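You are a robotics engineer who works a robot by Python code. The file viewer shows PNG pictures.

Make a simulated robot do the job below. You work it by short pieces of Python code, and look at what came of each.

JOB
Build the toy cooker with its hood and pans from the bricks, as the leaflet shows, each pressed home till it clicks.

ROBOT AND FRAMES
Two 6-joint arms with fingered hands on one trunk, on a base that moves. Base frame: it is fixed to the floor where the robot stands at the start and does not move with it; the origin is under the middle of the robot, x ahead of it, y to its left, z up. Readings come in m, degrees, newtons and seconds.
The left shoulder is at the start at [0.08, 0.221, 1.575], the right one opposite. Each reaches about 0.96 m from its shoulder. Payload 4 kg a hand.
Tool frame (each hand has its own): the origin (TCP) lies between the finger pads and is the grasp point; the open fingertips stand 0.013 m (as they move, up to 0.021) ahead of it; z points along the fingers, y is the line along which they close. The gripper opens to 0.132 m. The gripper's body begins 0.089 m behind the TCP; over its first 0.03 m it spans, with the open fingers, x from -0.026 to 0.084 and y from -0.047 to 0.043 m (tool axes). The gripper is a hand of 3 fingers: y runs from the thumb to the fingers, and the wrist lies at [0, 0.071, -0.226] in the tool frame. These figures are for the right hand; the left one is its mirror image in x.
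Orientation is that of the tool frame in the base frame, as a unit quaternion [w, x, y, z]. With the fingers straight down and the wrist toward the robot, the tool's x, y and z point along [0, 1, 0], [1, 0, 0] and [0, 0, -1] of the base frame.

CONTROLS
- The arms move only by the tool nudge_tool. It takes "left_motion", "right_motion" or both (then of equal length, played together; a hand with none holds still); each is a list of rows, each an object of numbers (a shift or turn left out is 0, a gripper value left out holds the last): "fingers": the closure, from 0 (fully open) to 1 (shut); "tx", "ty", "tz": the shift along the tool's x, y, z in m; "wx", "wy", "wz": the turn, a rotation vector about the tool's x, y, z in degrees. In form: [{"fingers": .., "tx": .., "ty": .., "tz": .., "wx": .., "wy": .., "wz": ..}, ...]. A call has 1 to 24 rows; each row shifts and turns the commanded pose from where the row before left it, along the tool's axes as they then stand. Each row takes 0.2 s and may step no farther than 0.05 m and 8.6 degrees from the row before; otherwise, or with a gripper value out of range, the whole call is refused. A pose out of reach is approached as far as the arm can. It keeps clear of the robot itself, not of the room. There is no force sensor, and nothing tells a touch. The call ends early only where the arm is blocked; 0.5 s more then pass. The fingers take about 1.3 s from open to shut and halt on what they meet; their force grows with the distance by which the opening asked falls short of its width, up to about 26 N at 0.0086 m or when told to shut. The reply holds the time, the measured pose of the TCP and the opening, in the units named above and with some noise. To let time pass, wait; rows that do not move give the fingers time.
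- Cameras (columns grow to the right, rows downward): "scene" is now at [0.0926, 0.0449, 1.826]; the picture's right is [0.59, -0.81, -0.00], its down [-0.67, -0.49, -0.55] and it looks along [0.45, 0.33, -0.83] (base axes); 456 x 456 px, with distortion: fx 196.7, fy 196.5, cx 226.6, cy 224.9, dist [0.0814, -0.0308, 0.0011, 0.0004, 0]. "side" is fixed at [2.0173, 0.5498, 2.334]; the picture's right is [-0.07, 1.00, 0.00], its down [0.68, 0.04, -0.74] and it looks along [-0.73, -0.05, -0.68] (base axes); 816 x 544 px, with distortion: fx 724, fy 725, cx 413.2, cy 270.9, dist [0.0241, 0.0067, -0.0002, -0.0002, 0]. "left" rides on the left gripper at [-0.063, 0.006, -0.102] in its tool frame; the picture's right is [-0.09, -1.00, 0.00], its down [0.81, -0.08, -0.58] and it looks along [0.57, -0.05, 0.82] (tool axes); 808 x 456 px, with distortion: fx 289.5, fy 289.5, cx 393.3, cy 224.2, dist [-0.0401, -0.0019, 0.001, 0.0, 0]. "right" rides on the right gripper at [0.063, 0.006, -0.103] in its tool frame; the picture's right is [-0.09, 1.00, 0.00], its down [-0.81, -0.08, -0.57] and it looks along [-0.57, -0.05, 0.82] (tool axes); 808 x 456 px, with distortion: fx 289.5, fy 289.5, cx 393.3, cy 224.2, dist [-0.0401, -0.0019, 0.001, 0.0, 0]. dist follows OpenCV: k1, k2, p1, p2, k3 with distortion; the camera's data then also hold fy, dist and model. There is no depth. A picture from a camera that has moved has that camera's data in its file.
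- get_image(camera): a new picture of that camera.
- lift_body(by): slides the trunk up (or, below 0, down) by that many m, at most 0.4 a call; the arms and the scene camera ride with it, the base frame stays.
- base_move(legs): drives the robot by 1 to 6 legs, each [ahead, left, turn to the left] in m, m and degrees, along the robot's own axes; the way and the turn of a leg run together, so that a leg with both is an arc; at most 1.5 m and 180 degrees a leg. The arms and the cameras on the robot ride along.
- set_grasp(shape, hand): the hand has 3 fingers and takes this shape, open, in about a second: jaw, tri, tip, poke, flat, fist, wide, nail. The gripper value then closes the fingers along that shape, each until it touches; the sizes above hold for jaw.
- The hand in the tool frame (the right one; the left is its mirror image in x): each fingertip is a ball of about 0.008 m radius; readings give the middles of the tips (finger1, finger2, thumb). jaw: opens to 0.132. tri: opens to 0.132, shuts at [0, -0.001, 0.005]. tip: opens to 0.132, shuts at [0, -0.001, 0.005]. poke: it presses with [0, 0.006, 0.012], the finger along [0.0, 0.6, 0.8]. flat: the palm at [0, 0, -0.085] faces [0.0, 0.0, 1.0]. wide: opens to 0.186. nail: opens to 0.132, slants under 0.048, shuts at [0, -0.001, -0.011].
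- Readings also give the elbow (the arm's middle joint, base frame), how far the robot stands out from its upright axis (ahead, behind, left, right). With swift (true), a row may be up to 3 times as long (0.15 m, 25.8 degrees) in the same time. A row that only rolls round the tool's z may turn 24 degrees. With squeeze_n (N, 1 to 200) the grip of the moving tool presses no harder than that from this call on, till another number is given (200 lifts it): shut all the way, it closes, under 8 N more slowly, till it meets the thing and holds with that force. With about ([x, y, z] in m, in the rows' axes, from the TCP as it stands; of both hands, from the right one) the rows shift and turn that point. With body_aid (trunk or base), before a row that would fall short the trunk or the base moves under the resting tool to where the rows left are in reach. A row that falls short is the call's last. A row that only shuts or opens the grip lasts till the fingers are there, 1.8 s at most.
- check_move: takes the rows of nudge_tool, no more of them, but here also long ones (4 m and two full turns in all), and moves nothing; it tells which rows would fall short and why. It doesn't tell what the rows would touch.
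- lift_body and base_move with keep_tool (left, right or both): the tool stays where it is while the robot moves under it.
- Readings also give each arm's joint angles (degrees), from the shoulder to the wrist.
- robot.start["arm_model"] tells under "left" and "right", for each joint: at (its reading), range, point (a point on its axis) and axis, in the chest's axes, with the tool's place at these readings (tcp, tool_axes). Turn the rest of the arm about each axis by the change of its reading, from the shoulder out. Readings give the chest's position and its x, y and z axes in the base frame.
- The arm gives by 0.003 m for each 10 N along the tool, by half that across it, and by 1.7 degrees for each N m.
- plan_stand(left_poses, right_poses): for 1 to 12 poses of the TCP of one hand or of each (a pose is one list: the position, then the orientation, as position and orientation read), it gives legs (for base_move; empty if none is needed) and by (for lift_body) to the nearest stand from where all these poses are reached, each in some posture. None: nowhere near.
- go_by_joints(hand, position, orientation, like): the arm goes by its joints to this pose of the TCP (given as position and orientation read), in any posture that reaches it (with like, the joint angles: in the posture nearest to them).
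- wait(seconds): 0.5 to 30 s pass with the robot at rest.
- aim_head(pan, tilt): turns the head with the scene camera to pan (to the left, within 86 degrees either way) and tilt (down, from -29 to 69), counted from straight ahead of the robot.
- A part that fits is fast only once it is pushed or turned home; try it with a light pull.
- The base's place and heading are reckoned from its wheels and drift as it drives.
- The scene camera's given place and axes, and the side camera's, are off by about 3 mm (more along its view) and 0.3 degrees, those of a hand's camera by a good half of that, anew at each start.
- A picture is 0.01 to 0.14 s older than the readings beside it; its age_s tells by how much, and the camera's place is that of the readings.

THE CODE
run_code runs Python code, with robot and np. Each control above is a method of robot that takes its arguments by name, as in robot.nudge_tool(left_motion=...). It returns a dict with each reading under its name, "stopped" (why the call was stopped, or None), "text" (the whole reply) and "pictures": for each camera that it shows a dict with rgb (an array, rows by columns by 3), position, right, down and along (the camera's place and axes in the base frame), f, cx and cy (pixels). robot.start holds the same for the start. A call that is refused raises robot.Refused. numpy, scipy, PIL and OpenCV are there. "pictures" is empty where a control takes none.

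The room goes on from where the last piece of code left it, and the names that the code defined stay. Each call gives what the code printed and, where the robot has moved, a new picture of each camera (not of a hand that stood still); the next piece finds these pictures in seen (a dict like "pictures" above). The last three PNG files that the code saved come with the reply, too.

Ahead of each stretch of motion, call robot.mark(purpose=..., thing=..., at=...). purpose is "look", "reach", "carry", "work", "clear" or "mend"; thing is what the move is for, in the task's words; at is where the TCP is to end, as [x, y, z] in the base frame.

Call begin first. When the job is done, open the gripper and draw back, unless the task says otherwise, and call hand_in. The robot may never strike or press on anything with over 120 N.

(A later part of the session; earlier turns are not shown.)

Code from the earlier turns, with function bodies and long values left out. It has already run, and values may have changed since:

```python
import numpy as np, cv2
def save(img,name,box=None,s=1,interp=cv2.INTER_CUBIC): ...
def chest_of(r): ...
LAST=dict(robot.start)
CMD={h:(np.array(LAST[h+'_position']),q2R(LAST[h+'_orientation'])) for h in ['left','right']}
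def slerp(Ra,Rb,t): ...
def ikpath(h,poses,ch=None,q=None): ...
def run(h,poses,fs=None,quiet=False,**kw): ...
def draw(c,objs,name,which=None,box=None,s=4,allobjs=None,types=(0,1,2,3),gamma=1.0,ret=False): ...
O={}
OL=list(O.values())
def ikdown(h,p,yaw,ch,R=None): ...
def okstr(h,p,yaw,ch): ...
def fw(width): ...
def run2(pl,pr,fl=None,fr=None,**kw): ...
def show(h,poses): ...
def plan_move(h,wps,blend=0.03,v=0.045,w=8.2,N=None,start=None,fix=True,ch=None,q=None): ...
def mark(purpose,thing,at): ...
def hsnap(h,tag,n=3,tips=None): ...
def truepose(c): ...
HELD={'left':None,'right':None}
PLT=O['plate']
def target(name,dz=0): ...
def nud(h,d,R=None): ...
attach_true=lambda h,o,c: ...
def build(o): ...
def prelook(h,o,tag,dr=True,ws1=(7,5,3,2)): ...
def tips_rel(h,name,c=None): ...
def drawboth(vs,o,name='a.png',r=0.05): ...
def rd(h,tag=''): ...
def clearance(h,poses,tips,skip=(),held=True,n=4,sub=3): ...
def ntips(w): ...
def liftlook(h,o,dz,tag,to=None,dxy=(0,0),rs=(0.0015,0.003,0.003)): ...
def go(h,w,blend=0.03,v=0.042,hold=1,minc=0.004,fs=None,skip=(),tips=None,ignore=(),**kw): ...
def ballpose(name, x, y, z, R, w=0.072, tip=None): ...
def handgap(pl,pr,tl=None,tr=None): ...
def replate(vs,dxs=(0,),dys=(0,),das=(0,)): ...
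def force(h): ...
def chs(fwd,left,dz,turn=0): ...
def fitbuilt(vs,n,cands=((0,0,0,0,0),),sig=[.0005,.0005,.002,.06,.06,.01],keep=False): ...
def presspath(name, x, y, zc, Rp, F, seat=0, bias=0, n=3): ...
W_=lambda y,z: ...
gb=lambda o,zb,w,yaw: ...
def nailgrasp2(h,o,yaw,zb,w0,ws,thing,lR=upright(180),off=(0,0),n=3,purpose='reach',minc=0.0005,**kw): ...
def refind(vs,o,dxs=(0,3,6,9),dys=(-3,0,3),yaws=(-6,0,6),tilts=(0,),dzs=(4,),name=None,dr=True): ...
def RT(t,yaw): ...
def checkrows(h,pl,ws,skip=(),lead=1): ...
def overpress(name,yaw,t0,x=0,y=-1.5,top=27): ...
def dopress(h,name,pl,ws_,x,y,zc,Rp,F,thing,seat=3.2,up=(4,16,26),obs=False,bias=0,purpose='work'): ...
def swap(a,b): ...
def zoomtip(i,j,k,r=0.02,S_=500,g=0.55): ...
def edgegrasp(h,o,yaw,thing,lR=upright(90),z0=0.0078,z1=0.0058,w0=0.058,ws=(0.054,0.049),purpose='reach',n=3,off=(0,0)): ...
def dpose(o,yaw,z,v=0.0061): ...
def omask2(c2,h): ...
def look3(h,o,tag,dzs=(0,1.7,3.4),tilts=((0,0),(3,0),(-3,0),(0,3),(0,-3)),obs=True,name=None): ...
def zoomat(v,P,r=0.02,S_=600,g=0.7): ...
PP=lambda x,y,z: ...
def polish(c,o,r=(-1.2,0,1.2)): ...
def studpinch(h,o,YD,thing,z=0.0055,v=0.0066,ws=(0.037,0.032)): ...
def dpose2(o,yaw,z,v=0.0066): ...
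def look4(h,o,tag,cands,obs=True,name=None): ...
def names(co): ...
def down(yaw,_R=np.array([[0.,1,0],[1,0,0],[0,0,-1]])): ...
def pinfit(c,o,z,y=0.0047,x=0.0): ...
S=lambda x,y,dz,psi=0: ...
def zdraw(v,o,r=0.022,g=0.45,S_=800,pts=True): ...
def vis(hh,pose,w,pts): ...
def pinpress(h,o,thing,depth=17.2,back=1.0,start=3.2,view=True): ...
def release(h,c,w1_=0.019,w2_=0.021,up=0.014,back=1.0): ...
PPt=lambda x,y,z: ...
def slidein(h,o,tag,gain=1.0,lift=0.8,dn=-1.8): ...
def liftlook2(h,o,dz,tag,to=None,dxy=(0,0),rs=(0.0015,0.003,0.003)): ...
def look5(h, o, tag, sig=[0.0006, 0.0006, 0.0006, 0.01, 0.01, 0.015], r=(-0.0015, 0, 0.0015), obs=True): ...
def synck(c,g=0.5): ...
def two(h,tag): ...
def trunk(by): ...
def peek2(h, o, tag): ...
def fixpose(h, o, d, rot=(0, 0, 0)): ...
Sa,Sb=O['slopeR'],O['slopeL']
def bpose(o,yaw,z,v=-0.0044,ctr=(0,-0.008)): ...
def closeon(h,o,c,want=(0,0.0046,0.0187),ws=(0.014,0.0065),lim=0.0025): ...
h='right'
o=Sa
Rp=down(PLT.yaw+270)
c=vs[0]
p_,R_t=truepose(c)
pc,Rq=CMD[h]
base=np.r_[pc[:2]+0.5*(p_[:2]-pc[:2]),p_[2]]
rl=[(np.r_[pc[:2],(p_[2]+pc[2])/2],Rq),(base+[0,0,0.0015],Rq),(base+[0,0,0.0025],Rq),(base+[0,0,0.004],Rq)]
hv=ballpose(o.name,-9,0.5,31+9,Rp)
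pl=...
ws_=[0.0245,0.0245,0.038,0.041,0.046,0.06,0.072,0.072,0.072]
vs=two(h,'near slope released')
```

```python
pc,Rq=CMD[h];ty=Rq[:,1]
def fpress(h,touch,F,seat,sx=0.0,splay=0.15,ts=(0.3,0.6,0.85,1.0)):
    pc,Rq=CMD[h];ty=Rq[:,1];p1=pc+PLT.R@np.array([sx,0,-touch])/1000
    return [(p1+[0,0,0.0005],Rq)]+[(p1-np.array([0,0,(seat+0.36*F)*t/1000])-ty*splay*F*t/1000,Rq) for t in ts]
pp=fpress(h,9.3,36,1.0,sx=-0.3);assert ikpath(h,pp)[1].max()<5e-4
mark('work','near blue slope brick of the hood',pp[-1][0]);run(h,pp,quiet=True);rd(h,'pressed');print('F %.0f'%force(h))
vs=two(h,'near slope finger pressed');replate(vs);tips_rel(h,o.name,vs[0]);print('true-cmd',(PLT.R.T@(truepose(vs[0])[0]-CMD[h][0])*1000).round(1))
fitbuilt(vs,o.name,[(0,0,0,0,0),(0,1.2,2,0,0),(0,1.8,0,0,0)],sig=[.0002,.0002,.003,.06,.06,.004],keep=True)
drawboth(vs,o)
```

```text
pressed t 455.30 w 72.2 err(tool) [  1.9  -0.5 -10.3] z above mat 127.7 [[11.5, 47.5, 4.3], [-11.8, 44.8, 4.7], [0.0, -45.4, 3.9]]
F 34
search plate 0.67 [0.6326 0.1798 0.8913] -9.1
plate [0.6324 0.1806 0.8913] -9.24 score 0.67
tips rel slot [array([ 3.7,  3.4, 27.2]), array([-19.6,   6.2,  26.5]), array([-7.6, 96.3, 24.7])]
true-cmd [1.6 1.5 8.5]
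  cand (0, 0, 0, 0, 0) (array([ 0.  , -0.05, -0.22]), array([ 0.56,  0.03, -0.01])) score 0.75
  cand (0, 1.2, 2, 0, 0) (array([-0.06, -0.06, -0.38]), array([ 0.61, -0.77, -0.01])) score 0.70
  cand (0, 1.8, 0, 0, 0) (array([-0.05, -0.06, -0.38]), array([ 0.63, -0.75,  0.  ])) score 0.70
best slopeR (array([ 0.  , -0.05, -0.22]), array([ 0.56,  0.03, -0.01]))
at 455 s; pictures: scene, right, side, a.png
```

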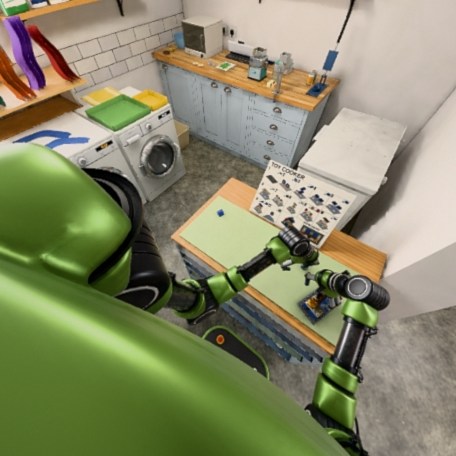

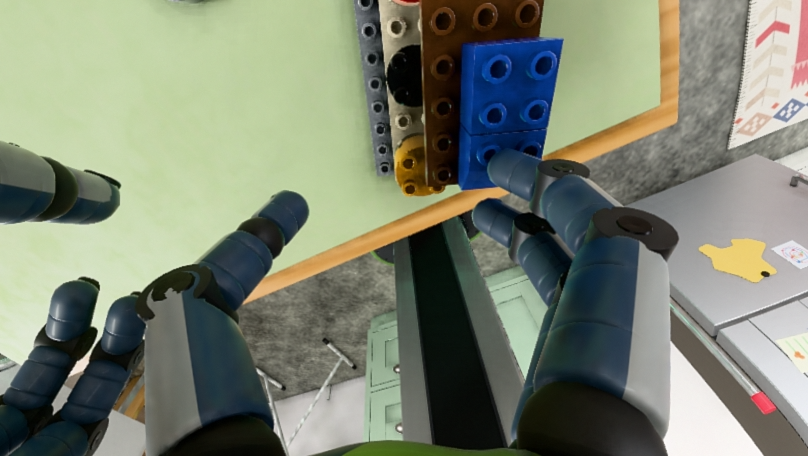

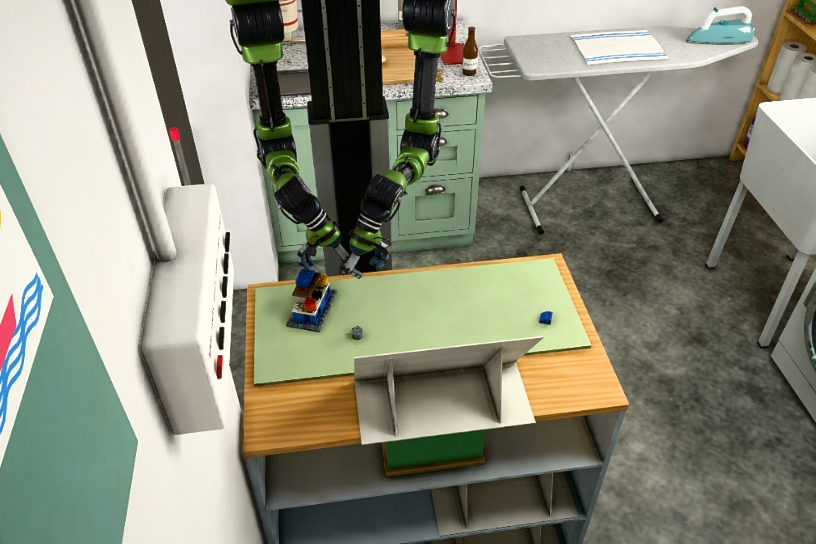

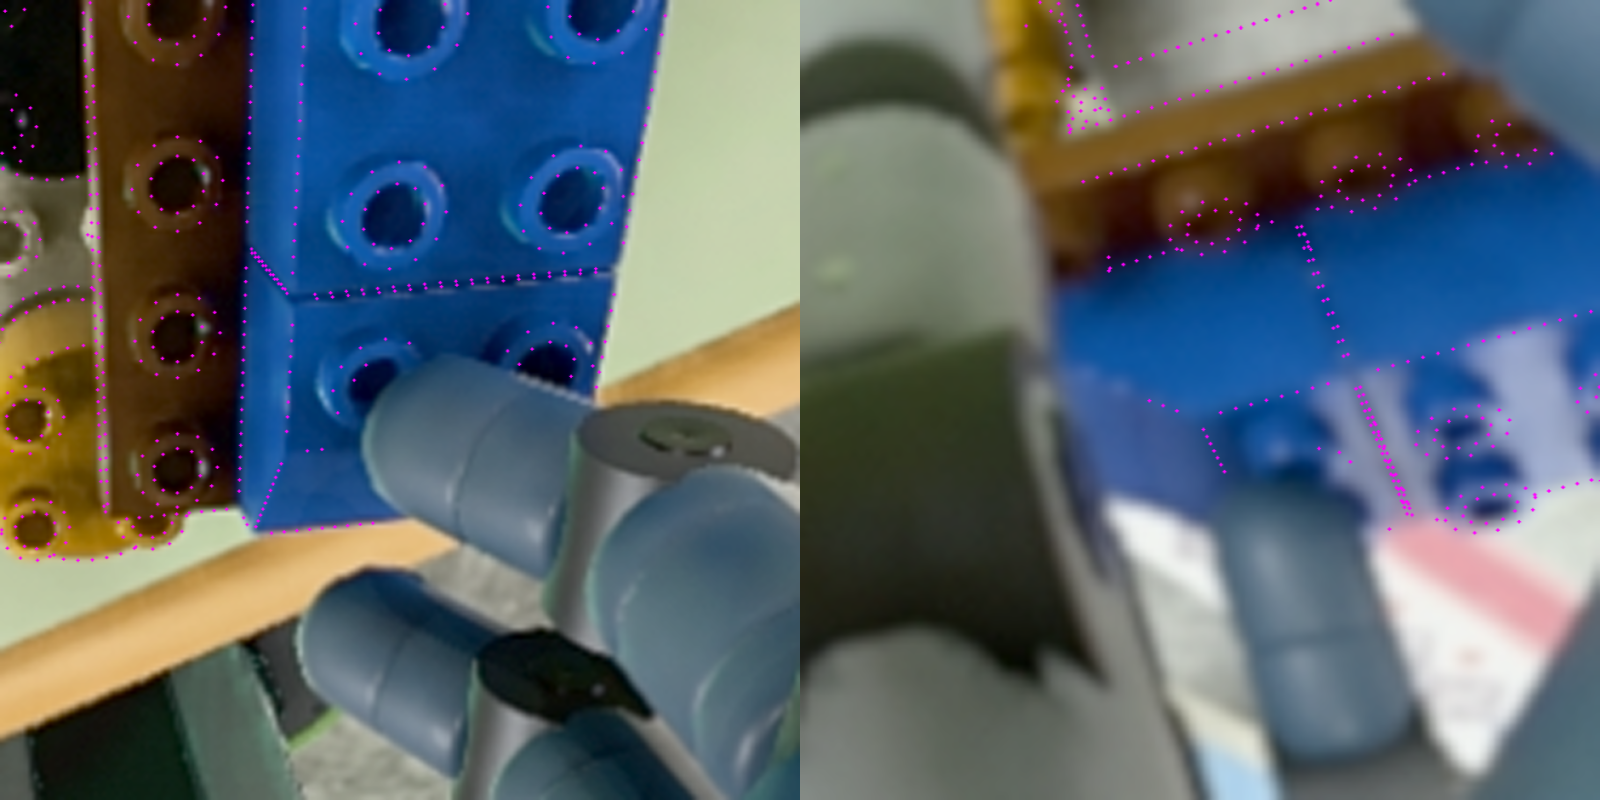

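```python
build(o)
YLf=PLT.yaw+270
Lp=(PPt(32,-16,96+2),down(YLf));Lpress=ballpose('slopeL',9,0,20,down(YLf));Lg=(PPt(0,-16,115.2+18.8)-down(215)[:,1]*0.0046,down(215))
pts=[PPt(*q) for q in [(16,-32,96),(48,-32,96),(48,-32,103),(16,-32,115),(32,-32,115),(0,-32,115),(0,-32,135),(-48,-32,96),(0,-32,45),(-64,-32,10),(64,-32,10)]]
ch=chest_of(LAST);res=[]
for x in (0.52,0.56,0.60,0.64,0.68):
  for y in (-0.06,-0.03,0.0,0.03):
    for z in (1.01,1.04):
      for yaw in (215,230,245,260,275,290):
        pose=(np.array([x,y,z]),down(yaw));q,e=ikdown('right',pose[0],yaw,ch)
        if e>5e-4 or q[5]<-111: continue
        g=min(handgap([L_],[pose],ntips(w_),ntips(0.072))[0] for L_,w_ in ((Lp,0.04),(Lpress,0.072),(Lg,0.02)))
        if g<0.035: continue
        v_,u=vis('right',pose,0.072,pts)
        res.append((int((v_>6).sum()),round(g,3),x,y,z,yaw,v_.round(0).astype(int).tolist(),round(float(np.linalg.norm(pose[0]-CMD['right'][0])),3)))
res.sort(key=lambda a:(-a[0],a[-1]))
for r_ in res[:25]: print(r_)
print(okstr('left',Lp[0],YLf,ch),okstr('left',Lpress[0],YLf,ch),okstr('left',Lg[0],215,ch))
```

```text
(11, np.float64(0.036), 0.52, 0.03, 1.04, 230, [103, 50, 39, 76, 47, 99, 74, 18, 94, 14, 66], 0.208)
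(11, np.float64(0.061), 0.52, 0.0, 1.04, 230, [91, 41, 30, 65, 38, 85, 63, 8, 81, 8, 96], 0.236)
(11, np.float64(0.053), 0.56, -0.03, 1.04, 245, [86, 42, 31, 60, 36, 82, 54, 13, 84, 12, 87], 0.255)
(11, np.float64(0.077), 0.56, -0.06, 1.04, 245, [64, 22, 12, 39, 16, 61, 33, 20, 82, 14, 106], 0.285)
(11, np.float64(0.056), 0.68, -0.06, 1.04, 215, [53, 27, 23, 46, 32, 57, 36, 60, 72, 111, 10], 0.294)
(10, np.float64(0.036), 0.52, 0.03, 1.04, 245, [73, 13, 12, 39, 12, 66, 27, 76, 86, 54, -1], 0.208)
(10, np.float64(0.063), 0.68, -0.06, 1.01, 215, [42, 13, 9, 30, 19, 25, 0, 32, 72, 99, 16], 0.292)
(9, np.float64(0.044), 0.52, 0.03, 1.01, 215, [57, 53, 42, 71, 53, 36, 55, 0, 35, 0, 120], 0.205)
(9, np.float64(0.048), 0.56, 0.0, 1.01, 230, [45, 66, 55, 58, 65, 25, 45, 0, 26, 0, 117], 0.223)
(9, np.float64(0.071), 0.52, 0.0, 1.01, 215, [41, 58, 48, 55, 60, 27, 45, 0, 15, 0, 97], 0.233)
(9, np.float64(0.059), 0.52, 0.0, 1.04, 215, [31, 80, 84, 35, 64, 8, 18, 0, 21, 0, 94], 0.236)
(9, np.float64(0.05), 0.6, -0.03, 1.01, 245, [52, 61, 50, 67, 57, 39, 59, 0, 27, 0, 117], 0.25)
(9, np.float64(0.067), 0.56, -0.03, 1.01, 230, [45, 57, 47, 60, 56, 32, 51, 0, 16, 0, 103], 0.253)
(9, np.float64(0.042), 0.64, -0.03, 1.01, 260, [59, 67, 56, 75, 58, 49, 69, 0, 37, 0, 122], 0.254)
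(9, np.float64(0.053), 0.56, -0.03, 1.04, 230, [34, 84, 87, 38, 67, 12, 23, 0, 22, 0, 101], 0.255)
(9, np.float64(0.079), 0.52, -0.03, 1.04, 230, [81, 34, 23, 56, 31, 81, 55, 0, 69, 2, 110], 0.264)
(9, np.float64(0.074), 0.6, -0.06, 1.01, 245, [67, 39, 29, 59, 35, 58, 56, 0, 27, 0, 114], 0.28)
(9, np.float64(0.061), 0.6, -0.06, 1.04, 245, [49, 79, 71, 60, 77, 35, 49, 0, 32, 0, 111], 0.282)
(9, np.float64(0.089), 0.56, -0.06, 1.01, 230, [48, 49, 40, 65, 49, 39, 56, 0, 8, 0, 90], 0.283)
(9, np.float64(0.077), 0.56, -0.06, 1.04, 230, [31, 81, 78, 40, 67, 16, 31, 0, 14, 0, 90], 0.285)
(9, np.float64(0.099), 0.52, -0.06, 1.04, 230, [72, 28, 18, 49, 26, 72, 48, 0, 58, 0, 101], 0.292)
(8, np.float64(0.04), 0.52, 0.03, 1.01, 230, [58, -1, -1, 23, -1, 57, 18, 10, 96, 9, 72], 0.205)
(8, np.float64(0.09), 0.52, -0.03, 1.01, 215, [32, 63, 55, 48, 65, 21, 38, 0, 0, 0, 76], 0.262)
(8, np.float64(0.11), 0.52, -0.06, 1.01, 215, [27, 68, 60, 41, 65, 16, 31, 0, 0, 0, 57], 0.291)
(8, np.float64(0.069), 0.68, -0.06, 1.01, 260, [27, 69, 75, 43, 62, 25, 42, 0, 0, 0, 75], 0.292)
 260[ 37,-101, -62]   260[ 49,-104, -70]   215[ 75, -88,-108] 
at 455 s; pictures: none, as the robot has not moved
```

```python
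pc,Rq=CMD['right'];ty=Rq[:,1]
push=(pc-[0,0,0.003]-ty*0.0008,Rq)
rl=[(pc+[0,0,0.005]+ty*0.002,Rq),(pc+[0,0,0.014]+ty*0.0045,Rq),(pc+[0,0,0.030]+ty*0.005,Rq)]
RO=(np.array([0.56,-0.03,1.04]),down(245))
pr=rl+plan_move('right',[(PPt(-62,-20,165),slerp(Rq,RO[1],0.2)),((0.555,0.05,1.05),slerp(Rq,RO[1],0.7)),RO],blend=0.03,v=0.04,start=rl[-1])
YG=(Sb.yaw-90)%360;hvL=gb(Sb,0.046,0.044,YG);print(YG,hvL[0])
pL=plan_move('left',[((0.615,0.60,1.0),down(158)),(hvL[0]+[0,-0.02,0.03],hvL[1]),hvL],blend=0.04,v=0.045)
n=max(len(pL),len(pr))+1;pL+=[pL[-1]]*(n-len(pL));pr+=[pr[-1]]*(n-len(pr))
show('left',pL);show('right',pr);clearance('left',pL,ntips(0.044));clearance('right',pr[2:],ntips(0.072));print(handgap(pL,pr))
ok=ikpath('left',pL)[1].max()<5e-4 and ikpath('right',pr)[1].max()<5e-4
```

```text
168.36233389311025 [0.6336 0.822  0.9264]
left 14 rows; max err 0.0000 q4 min 53 q6 min -75.0 q7 [151. 114.] bad rows [] z min 0.926
right 14 rows; max err 0.0000 q4 min 111 q6 min -107.1 q7 [123. 105.] bad rows [] z min 1.014
clear mm: slopeL 18.4 T0.0.00@12.0 | mat 37.3 T0.0.00@12.0 | leaf 86.6 T1.1.00@12.0 | grey 125.3 T0.0.00@0.0
clear mm: slopeR 15.1 f0.0.00@0.0 | b22 18.6 f0.0.00@0.0 | brown 34.3 f0.0.00@0.0 | wh2 40.7 f0.0.00@0.0
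(np.float64(0.04776300754534232), 0)
at 455 s; pictures: none, as the robot has not moved
```

```python
assert ok
mark('work','near blue slope brick of the hood',push[0]);run('right',[push],quiet=True);rd('right','pushed');print('F %.0f'%force('right'))
mark('reach','far blue slope brick',hvL[0]);run2(pL,pr)
h='left';o=Sb;c=prelook(h,o,'far slope pre')
cr=hsnap('right','hood from the rear');replate([cr]);fitbuilt([cr],'slopeR',[(0,0,0,0,0),(0,1.2,2,0,0),(0,1.8,0,0,0)],sig=[.0002,.0002,.003,.06,.06,.004])
save(np.concatenate([zdraw(cr,O['b22'],pts=q,S_=700,g=0.7,r=0.06) for q in (False,)],1),'b.png')
draw(cr,OL,'c.png',box=(250,100,600,400),s=4,gamma=0.7)
```

```text
pushed t 456.10 w 74.4 err(tool) [  3.4  -1.3 -12.6] z above mat 127.0 [[12.1, 49.8, 4.9], [-11.8, 44.8, 4.7], [0.0, -45.4, 3.9]]
F 42
left t=460.1 pos [0.637  0.8224 0.9257] err mm [ 3.4  0.4 -0.7] rot err [ 0.14 -0.18 -0.29] grip 0.0437 q [30.1, 27.8, 0.0, 55.6, 36.0, -62.1, 114.8] chest z 1.5455 stopped None
right t=460.1 pos [ 0.5622 -0.0287  1.0433] err mm [2.2 1.3 3.3] rot err [-0.39 -0.15 -0.07] grip 0.072 q [37.7, -9.4, 0.0, 122.8, 42.3, -107.9, 104.7] chest z 1.5455 stopped None
far slope pre/slopeL:153/154 0.17 |
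slopeL [0.6332 0.8216 0.8913] yaw -101.93 moved mm [-0.4 -0.4 -0. ] deg -0.3 dl [ 0.   0.  -0.   0.1  0.   0. ]
true-cmd mm [ 4.07 -0.    0.83] deg [ 0.14 -0.06 -0.25] | true-meas [ 0.71 -0.44  1.49]
search plate 0.53 [0.6333 0.1845 0.8913] -11.9
plate [0.6353 0.1917 0.8913] -12.36 score 0.77
  cand (0, 0, 0, 0, 0) (array([ 0.01,  0.01, -0.05]), array([-0.58,  0.28, -0.  ])) score 0.99
  cand (0, 1.2, 2, 0, 0) (array([ 0.01,  0.01, -0.05]), array([-0.57,  0.28, -0.  ])) score 0.99
  cand (0, 1.8, 0, 0, 0) (array([ 0.01,  0.01, -0.06]), array([-0.58,  0.28, -0.  ])) score 0.99
best slopeR (array([ 0.01,  0.01, -0.05]), array([-0.58,  0.28, -0.  ]))
at 460 s; pictures: scene, right, left, side, a.png, b.png, c.png
```

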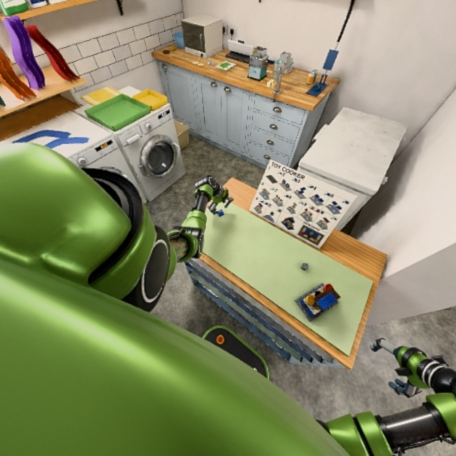

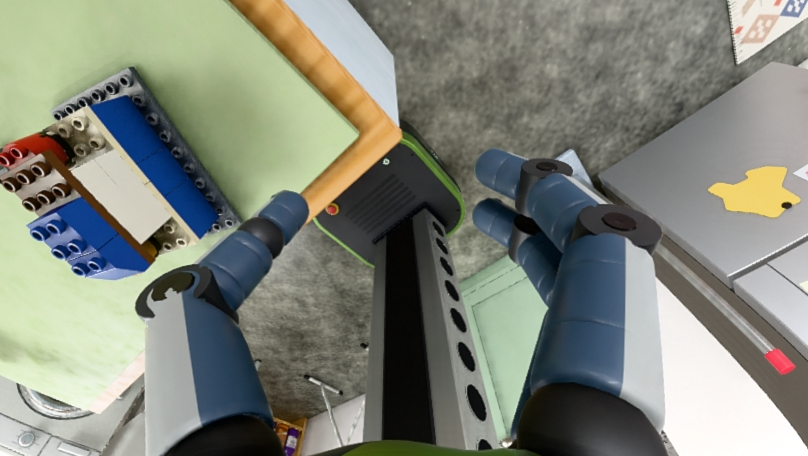

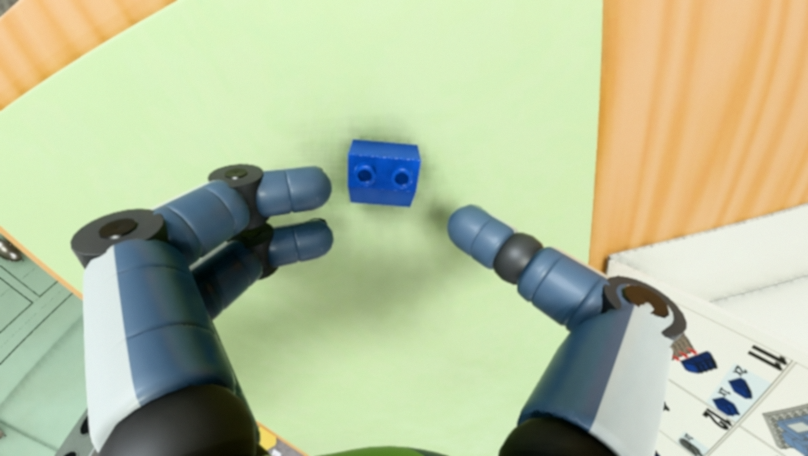

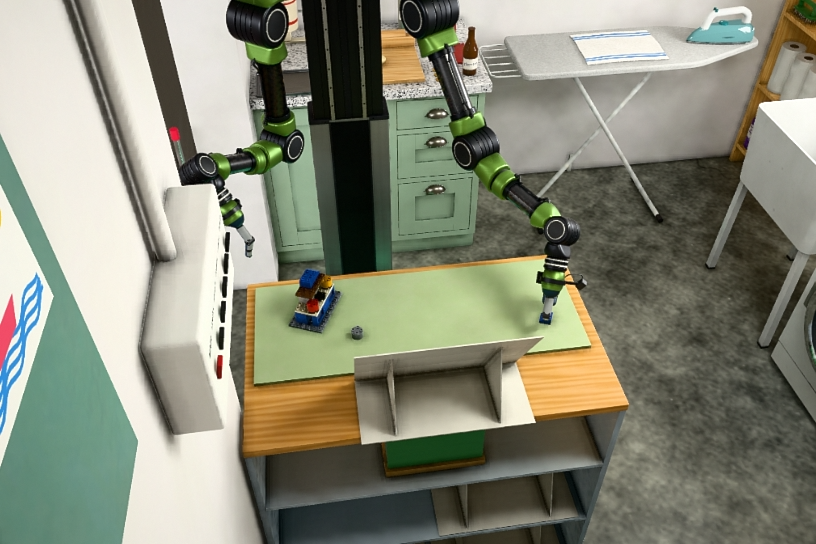

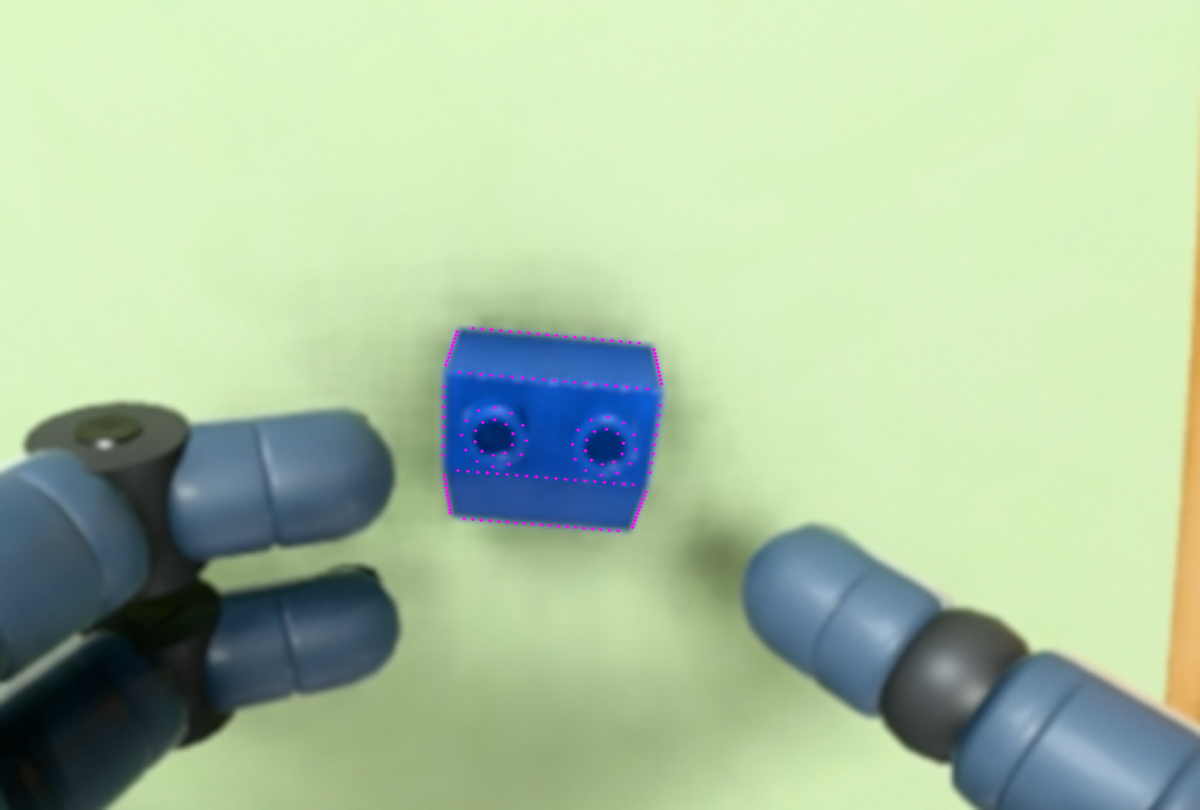

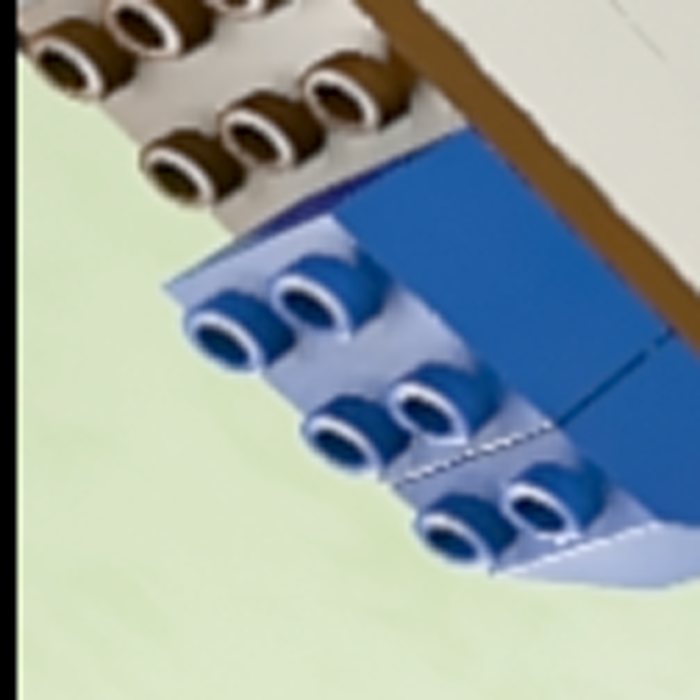

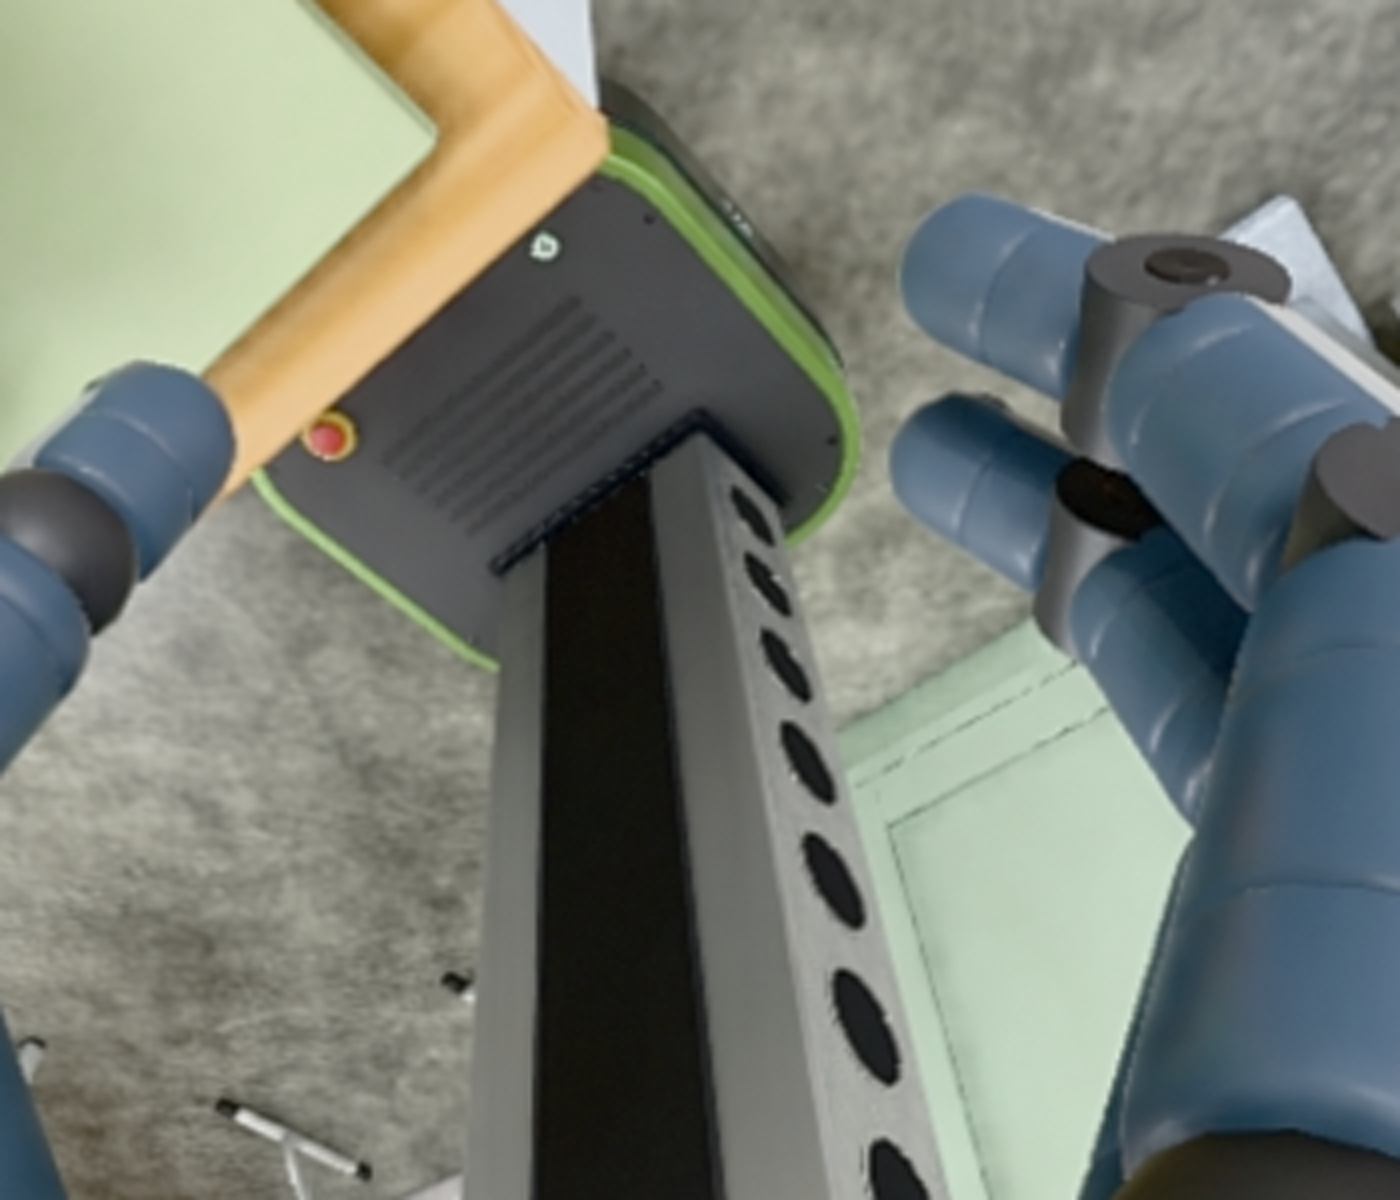

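```python
YG=(o.yaw-90)%360
nailgrasp2(h,o,YG,0.0130,0.044,[0.034,0.0245],'far blue slope brick')
c=liftlook(h,o,0.03,'far slope lifted',to=('far blue slope brick of the hood',PPt(32,-16,107)))
```

```text
clear mm: mat 3.9 T0.0.00@2.0 | leaf 70.3 T1.1.00@2.0
closed t 462.60 w 28.4 err(tool) [-1.3  1.  -1.4] z above mat 3.1 [[-11.7, 21.6, -10.4], [11.5, 21.6, -11.0], [-0.3, -19.6, -14.5]]
lifted t 463.70 w 28.1 err(tool) [0.8 1.9 1. ] z above mat 30.7 [[-11.7, 21.6, -10.4], [11.5, 21.6, -11.0], [0.6, -21.5, -12.8]]
far slope lifted/slopeL:113/114 0.26 |
slopeL in tool mm [-0.37  0.52  3.8 ] z-axis tilt [2.36 3.11] yaw 2.09
score 0.82 above mat 28.3
tips in brick frame [array([-11.2, -20.7,  14.8]), array([ 12. , -19.8,  16.4]), array([-0.6, 22.9, 15.4])] tool-cmd [0. 0. 0.]
at 464 s; pictures: scene, left, side, a.png
```

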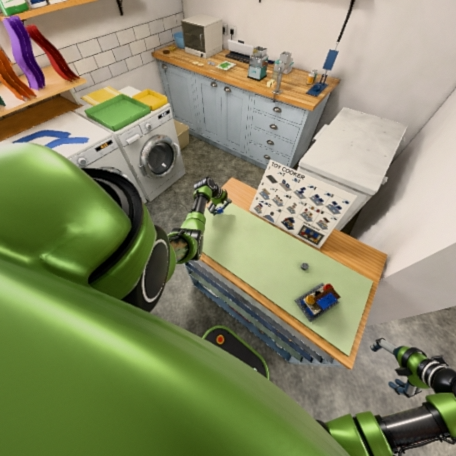

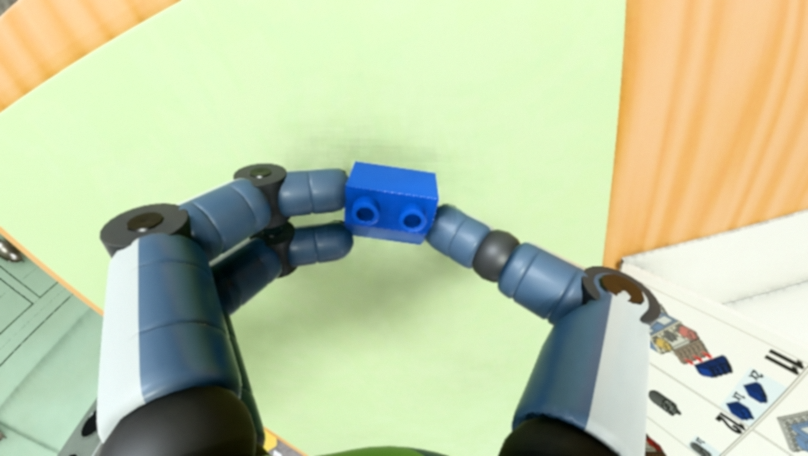

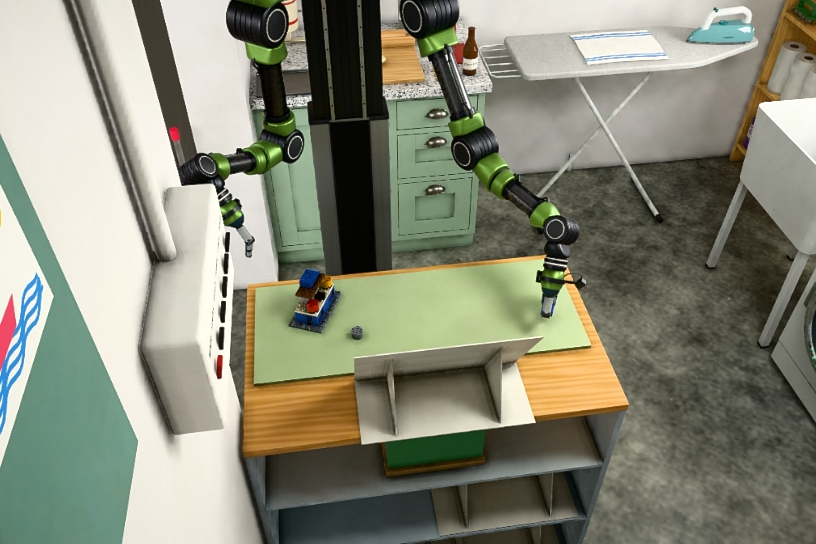

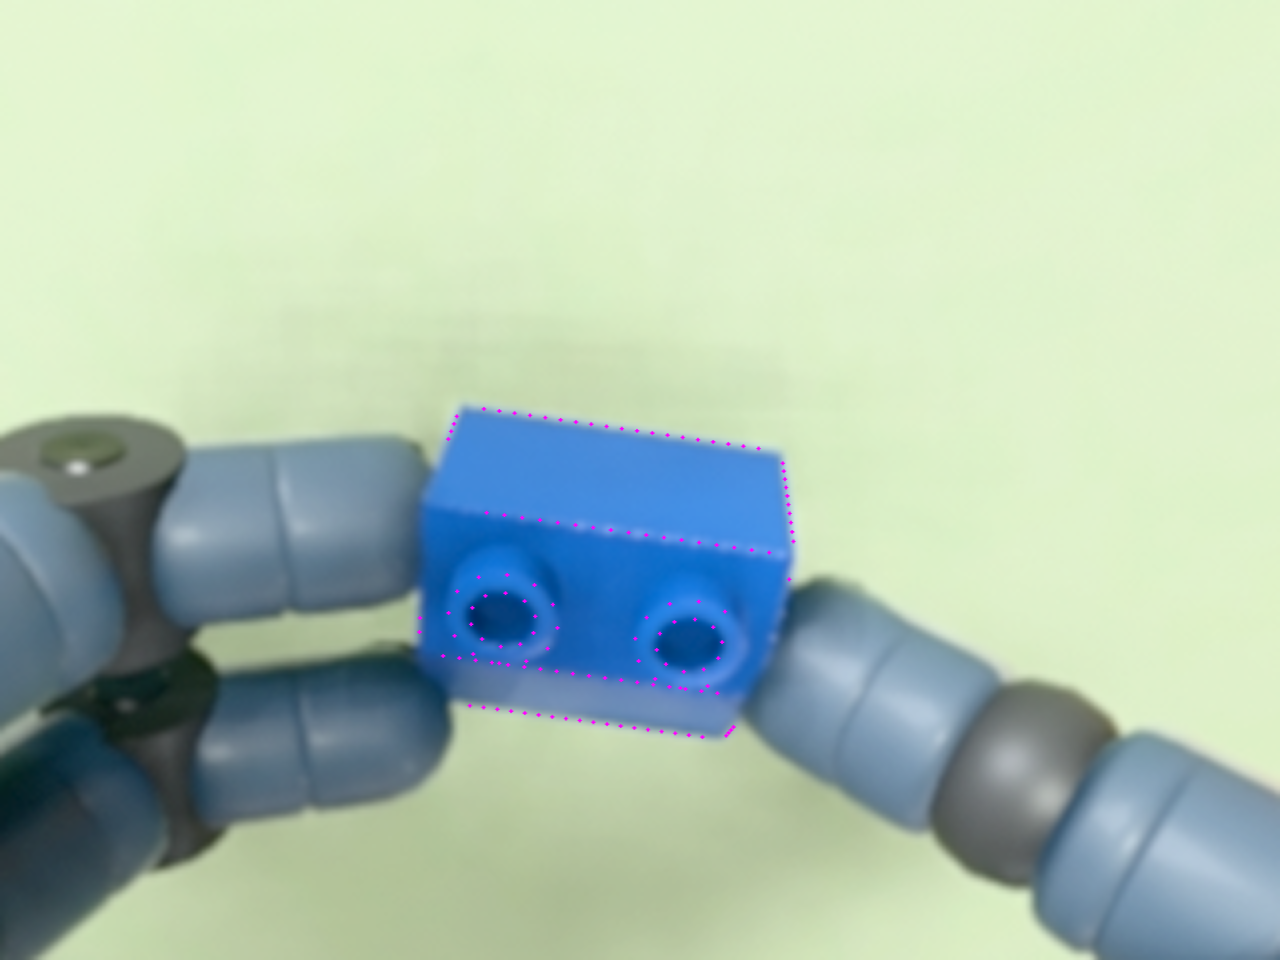

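```python
YL=PLT.yaw+270
hv=S(3.0,0,9);print(hv[0],np.degrees(np.arctan2(hv[1][1,1],hv[1][0,1])))
wps=[((0.655,0.74,0.935),down(120)),((0.675,0.62,0.94),down(55)),((0.685,0.49,0.95),down(-5)),((0.685,0.36,0.995),down(-55)),(S(8,45,30)[0],slerp(down(-90),hv[1],0.5)),S(5,5,22),hv]
pl=plan_move(h,wps,blend=0.04,v=0.042);Q=show(h,pl);clearance(h,pl,LAST['left_fingertips'],n=6);print(handgap(pl,[CMD['right']]))
for (p,R),q in zip(pl,Q): print(p.round(3),round(np.degrees(np.arctan2(R[1,1],R[0,1])),1),'tilt %.1f'%np.degrees(np.arccos(-R[2,2])),q.round(0))
```

```text
[0.6664 0.1692 1.    ] -100.26141606332432
left 35 rows; max err 0.0000 q4 min 42 q6 min -111.4 q7 [110. -67.] bad rows [] z min 0.925
clear mm: b22 1.0 f0.0.00@34.0 | brown 4.8 held@34.0 | wh2 11.2 held@34.0 | red 24.0 held@34.0 | mat 27.9 held@0.0 | wh1 30.4 held@34.0
(np.float64(0.07521531624986243), 34)
[0.633 0.814 0.925] 163.2 tilt 0.3 [ 30.  28.   0.  54.  38. -64. 110.]
[0.637 0.8   0.927] 155.1 tilt 0.2 [ 29.  28.   0.  54.  39. -69. 104.]
[0.641 0.786 0.929] 146.9 tilt 0.2 [ 28.  29.   0.  53.  40. -73.  98.]
[0.645 0.772 0.93 ] 138.8 tilt 0.1 [ 27.  30.   0.  52.  40. -78.  92.]
[0.649 0.758 0.932] 130.7 tilt 0.1 [ 26.  31.   0.  51.  40. -82.  87.]
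[0.653 0.744 0.934] 122.5 tilt 0.0 [ 25.  32.   0.  50.  40. -86.  81.]
[0.656 0.729 0.935] 114.4 tilt 0.0 [ 23.  33.   0.  48.  39. -90.  76.]
[0.659 0.715 0.936] 106.2 tilt 0.0 [ 21.  34.   0.  47.  38. -93.  71.]
[0.662 0.7   0.937] 98.1 tilt 0.0 [ 20.  35.   0.  45.  36. -97.  65.]
[0.664 0.685 0.937] 90.0 tilt 0.0 [  18.   35.    0.   44.   35. -100.   60.]
[0.667 0.67  0.938] 81.8 tilt 0.0 [  16.   36.    0.   42.   32. -103.   55.]
[0.669 0.655 0.939] 74.0 tilt 1.8 [  14.   35.    0.   45.   30. -105.   49.]
[0.671 0.641 0.939] 66.4 tilt 4.6 [  12.   33.    0.   49.   27. -107.   44.]
[0.673 0.626 0.94 ] 58.9 tilt 7.4 [  10.   31.    0.   54.   24. -109.   38.]
[0.675 0.61  0.941] 51.5 tilt 10.2 [   7.   28.    0.   58.   21. -110.   33.]
[0.677 0.595 0.942] 44.0 tilt 13.0 [   5.   26.    0.   62.   18. -111.   27.]
[0.678 0.578 0.943] 36.4 tilt 15.8 [   3.   24.    0.   66.   14. -111.   22.]
[0.68  0.561 0.945] 28.6 tilt 18.1 [   0.   22.    0.   68.   11. -111.   16.]
[0.681 0.544 0.946] 20.5 tilt 19.8 [  -2.   21.    0.   71.    7. -111.   11.]
[0.682 0.526 0.947] 12.2 tilt 21.1 [  -5.   20.    0.   72.    3. -111.    5.]
[0.683 0.508 0.949] 3.6 tilt 21.8 [  -8.   19.    0.   73.   -0. -111.   -1.]
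[0.684 0.489 0.953] -5.0 tilt 22.5 [ -11.   19.    0.   75.   -4. -111.   -6.]
[0.685 0.469 0.958] -13.7 tilt 22.5 [ -13.   19.    0.   76.   -8. -111.  -12.]
[0.685 0.448 0.964] -22.4 tilt 23.2 [ -16.   18.    0.   78.  -11. -111.  -17.]
[0.685 0.427 0.972] -31.0 tilt 23.2 [ -19.   18.    0.   79.  -15. -111.  -22.]
[0.685 0.406 0.979] -39.3 tilt 22.5 [ -22.   18.    0.   80.  -18. -111.  -28.]
[0.685 0.384 0.986] -47.6 tilt 21.7 [ -25.   19.    0.   80.  -21. -111.  -34.]
[0.685 0.361 0.993] -55.3 tilt 19.9 [ -28.   20.    0.   79.  -25. -111.  -40.]
[0.684 0.336 0.999] -62.8 tilt 17.4 [ -31.   22.    0.   77.  -27. -111.  -45.]
[0.684 0.308 1.004] -70.2 tilt 14.9 [ -34.   24.    0.   75.  -30. -111.  -51.]
[0.683 0.279 1.009] -77.7 tilt 12.4 [ -38.   27.    0.   72.  -32. -110.  -56.]
[0.682 0.25  1.014] -85.3 tilt 9.9 [ -40.   29.    0.   68.  -34. -109.  -61.]
[0.68  0.219 1.018] -92.9 tilt 7.5 [ -43.   32.    0.   64.  -35. -107.  -66.]
[0.671 0.181 1.013] -99.3 tilt 5.8 [ -47.   35.    0.   58.  -35. -104.  -68.]
[0.666 0.169 1.   ] -100.3 tilt 3.9 [ -48.   38.    0.   51.  -34. -103.  -67.]
at 464 s; pictures: none, as the robot has not moved
```

```python
hv=S(5.5,0,10.5)
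wps=wps[:4]+[(S(10,45,30)[0],slerp(down(-90),hv[1],0.5)),S(7,5,22),hv]
mark('carry','far blue slope brick of the hood',hv[0])
ok=go(h,wps,blend=0.04,v=0.042,minc=0.002)
if ok:
    rd(h);vs=look5(h,o,'far slope hover',sig=[.001,.001,.001,.02,.02,.03],r=(-0.0025,0,0.0025))
```

```text
left 36 rows; max err 0.0000 q4 min 42 q6 min -111.4 q7 [110. -67.] bad rows [] z min 0.925
clear mm: b22 3.3 f0.0.00@34.0 | brown 6.3 held@34.0 | wh2 12.7 held@34.0 | red 25.5 held@34.0
left t=472.5 pos [0.6706 0.1681 1.005 ] err mm [ 1.7 -0.6  3.5] rot err [-0.36  0.04  0.08] grip 0.0275 q [-48.2, 37.9, 0.0, 52.3, -34.3, -103.5, -67.3] chest z 1.5459 stopped None
 t 472.50 w 27.5 err(tool) [ 1.9  0.5 -3.4] z above mat 113.7 [[-11.7, 21.6, -10.4], [12.3, 21.3, -10.8], [-0.3, -22.7, -12.5]]
left score 0.79 [ 0.3 -0.4  0.5  0.3  2.1 -0.3]
right score 0.73 [-1.1 -1.   0.4  1.  -2.9 -0.7]
far slope hover/slopeL:111/119 0.29 | far slope hover/plate:46/52 0.25 | far slope hover obs/slopeL:4/7 0.91 | far slope hover obs/plate:510/535 0.33 |
ERR (array([ 6.19,  0.71, 14.09]), array([-1.3 ,  1.39, -0.28])) | plate [0.6348 0.1909 0.8913] -12.46 | tool-cmd [ 1.14 -0.19  3.51] in tool [-1.19  0.45  3.68]
at 473 s; pictures: scene, left, side, a.png
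```

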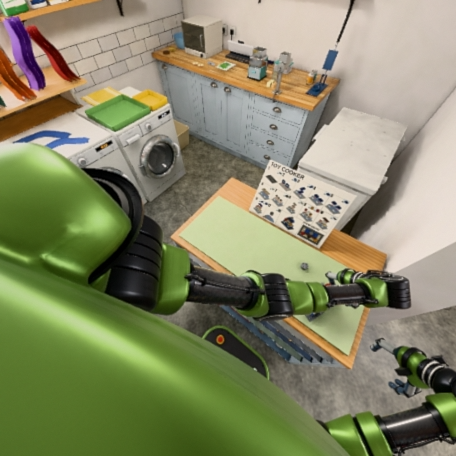

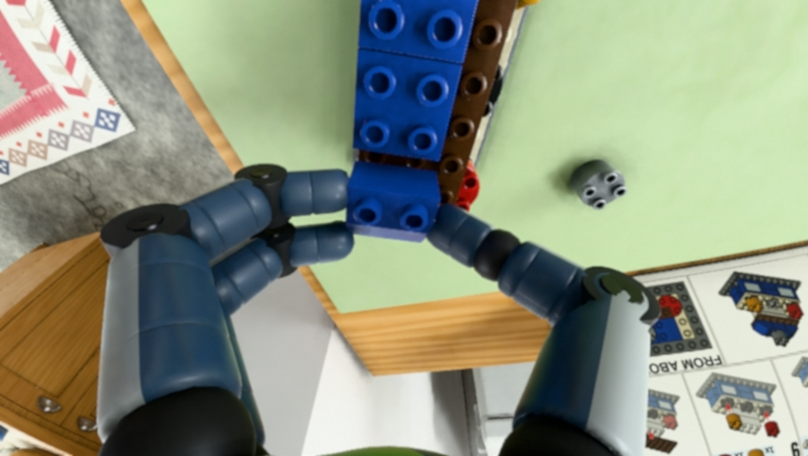

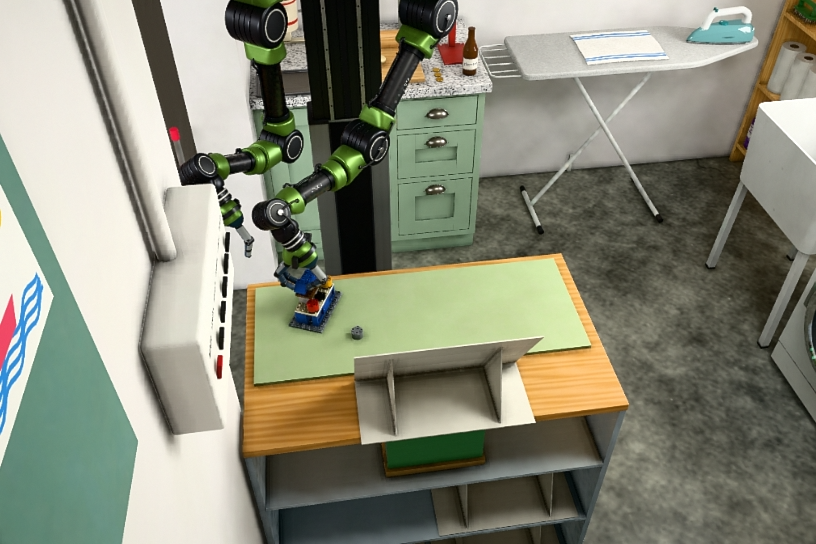

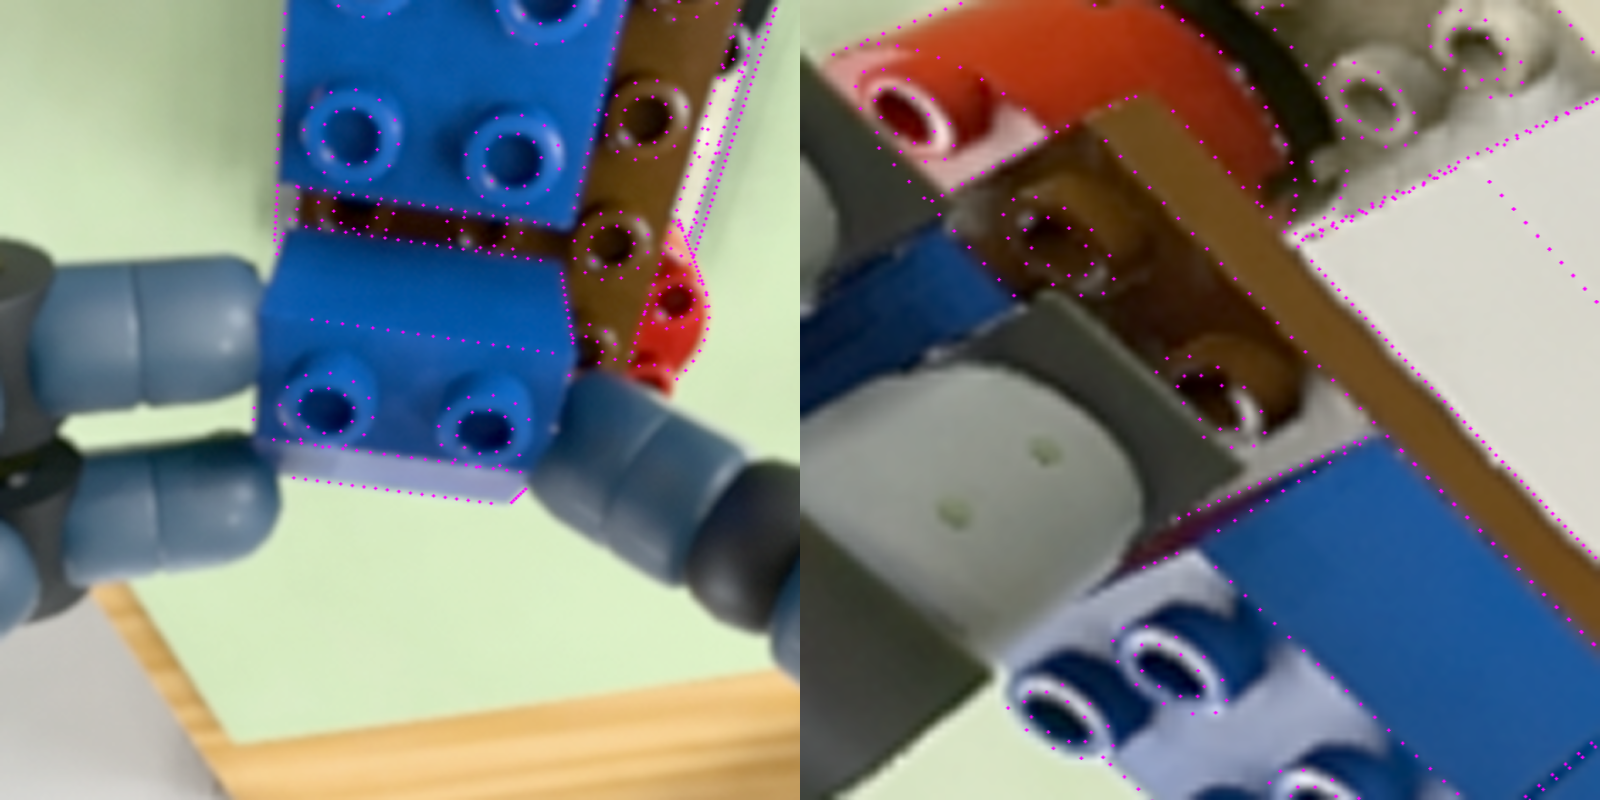

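```python
attach_true(h,o,vs[0]);synck(vs[0],0.7)
pl=[S(3.5,0.2,10),S(1.3,0,6.6),S(1.0,0,6.0)]
clearance(h,pl,LAST['left_fingertips'])
run(h,pl);rd(h);vs=look5(h,o,'far slope low',sig=[.0008,.0008,.0008,.015,.015,.02])
```

```text
clear mm: b22 0.1 f0.0.00@2.0 | brown 1.8 held@2.0 | wh2 8.2 held@2.0 | red 21.0 held@2.0
left t=473.3 pos [0.6677 0.169  0.9974] err mm [3.1 0.4 0.4] rot err [-0.17  0.22  0.23] grip 0.0275 q [-48.9, 37.0, 0.0, 52.6, -35.6, -103.3, -65.5] chest z 1.5459 stopped None
 t 473.30 w 27.5 err(tool) [ 3.  -0.9 -0.2] z above mat 106.1 [[-11.7, 21.6, -10.4], [12.3, 21.3, -10.8], [-0.3, -22.7, -12.5]]
left score 0.64 [-0.  -1.3 -0.  -0.2  1.   2.2]
right score 0.70 [-0.3 -0.8  0.5  1.5 -2.7 -0.1]
far slope low/slopeL:91/95 0.20 | far slope low/plate:52/86 0.49 | far slope low obs/slopeL:3/4 0.32 | far slope low obs/plate:510/535 0.33 |
ERR (array([2.29, 0.73, 7.73]), array([-0.35,  0.45,  0.08])) | plate [0.6351 0.1908 0.8913] -12.4 | tool-cmd [1.88 0.79 1.49] in tool [-1.44  0.57  3.44]
at 473 s; pictures: scene, left, side, a.png
```

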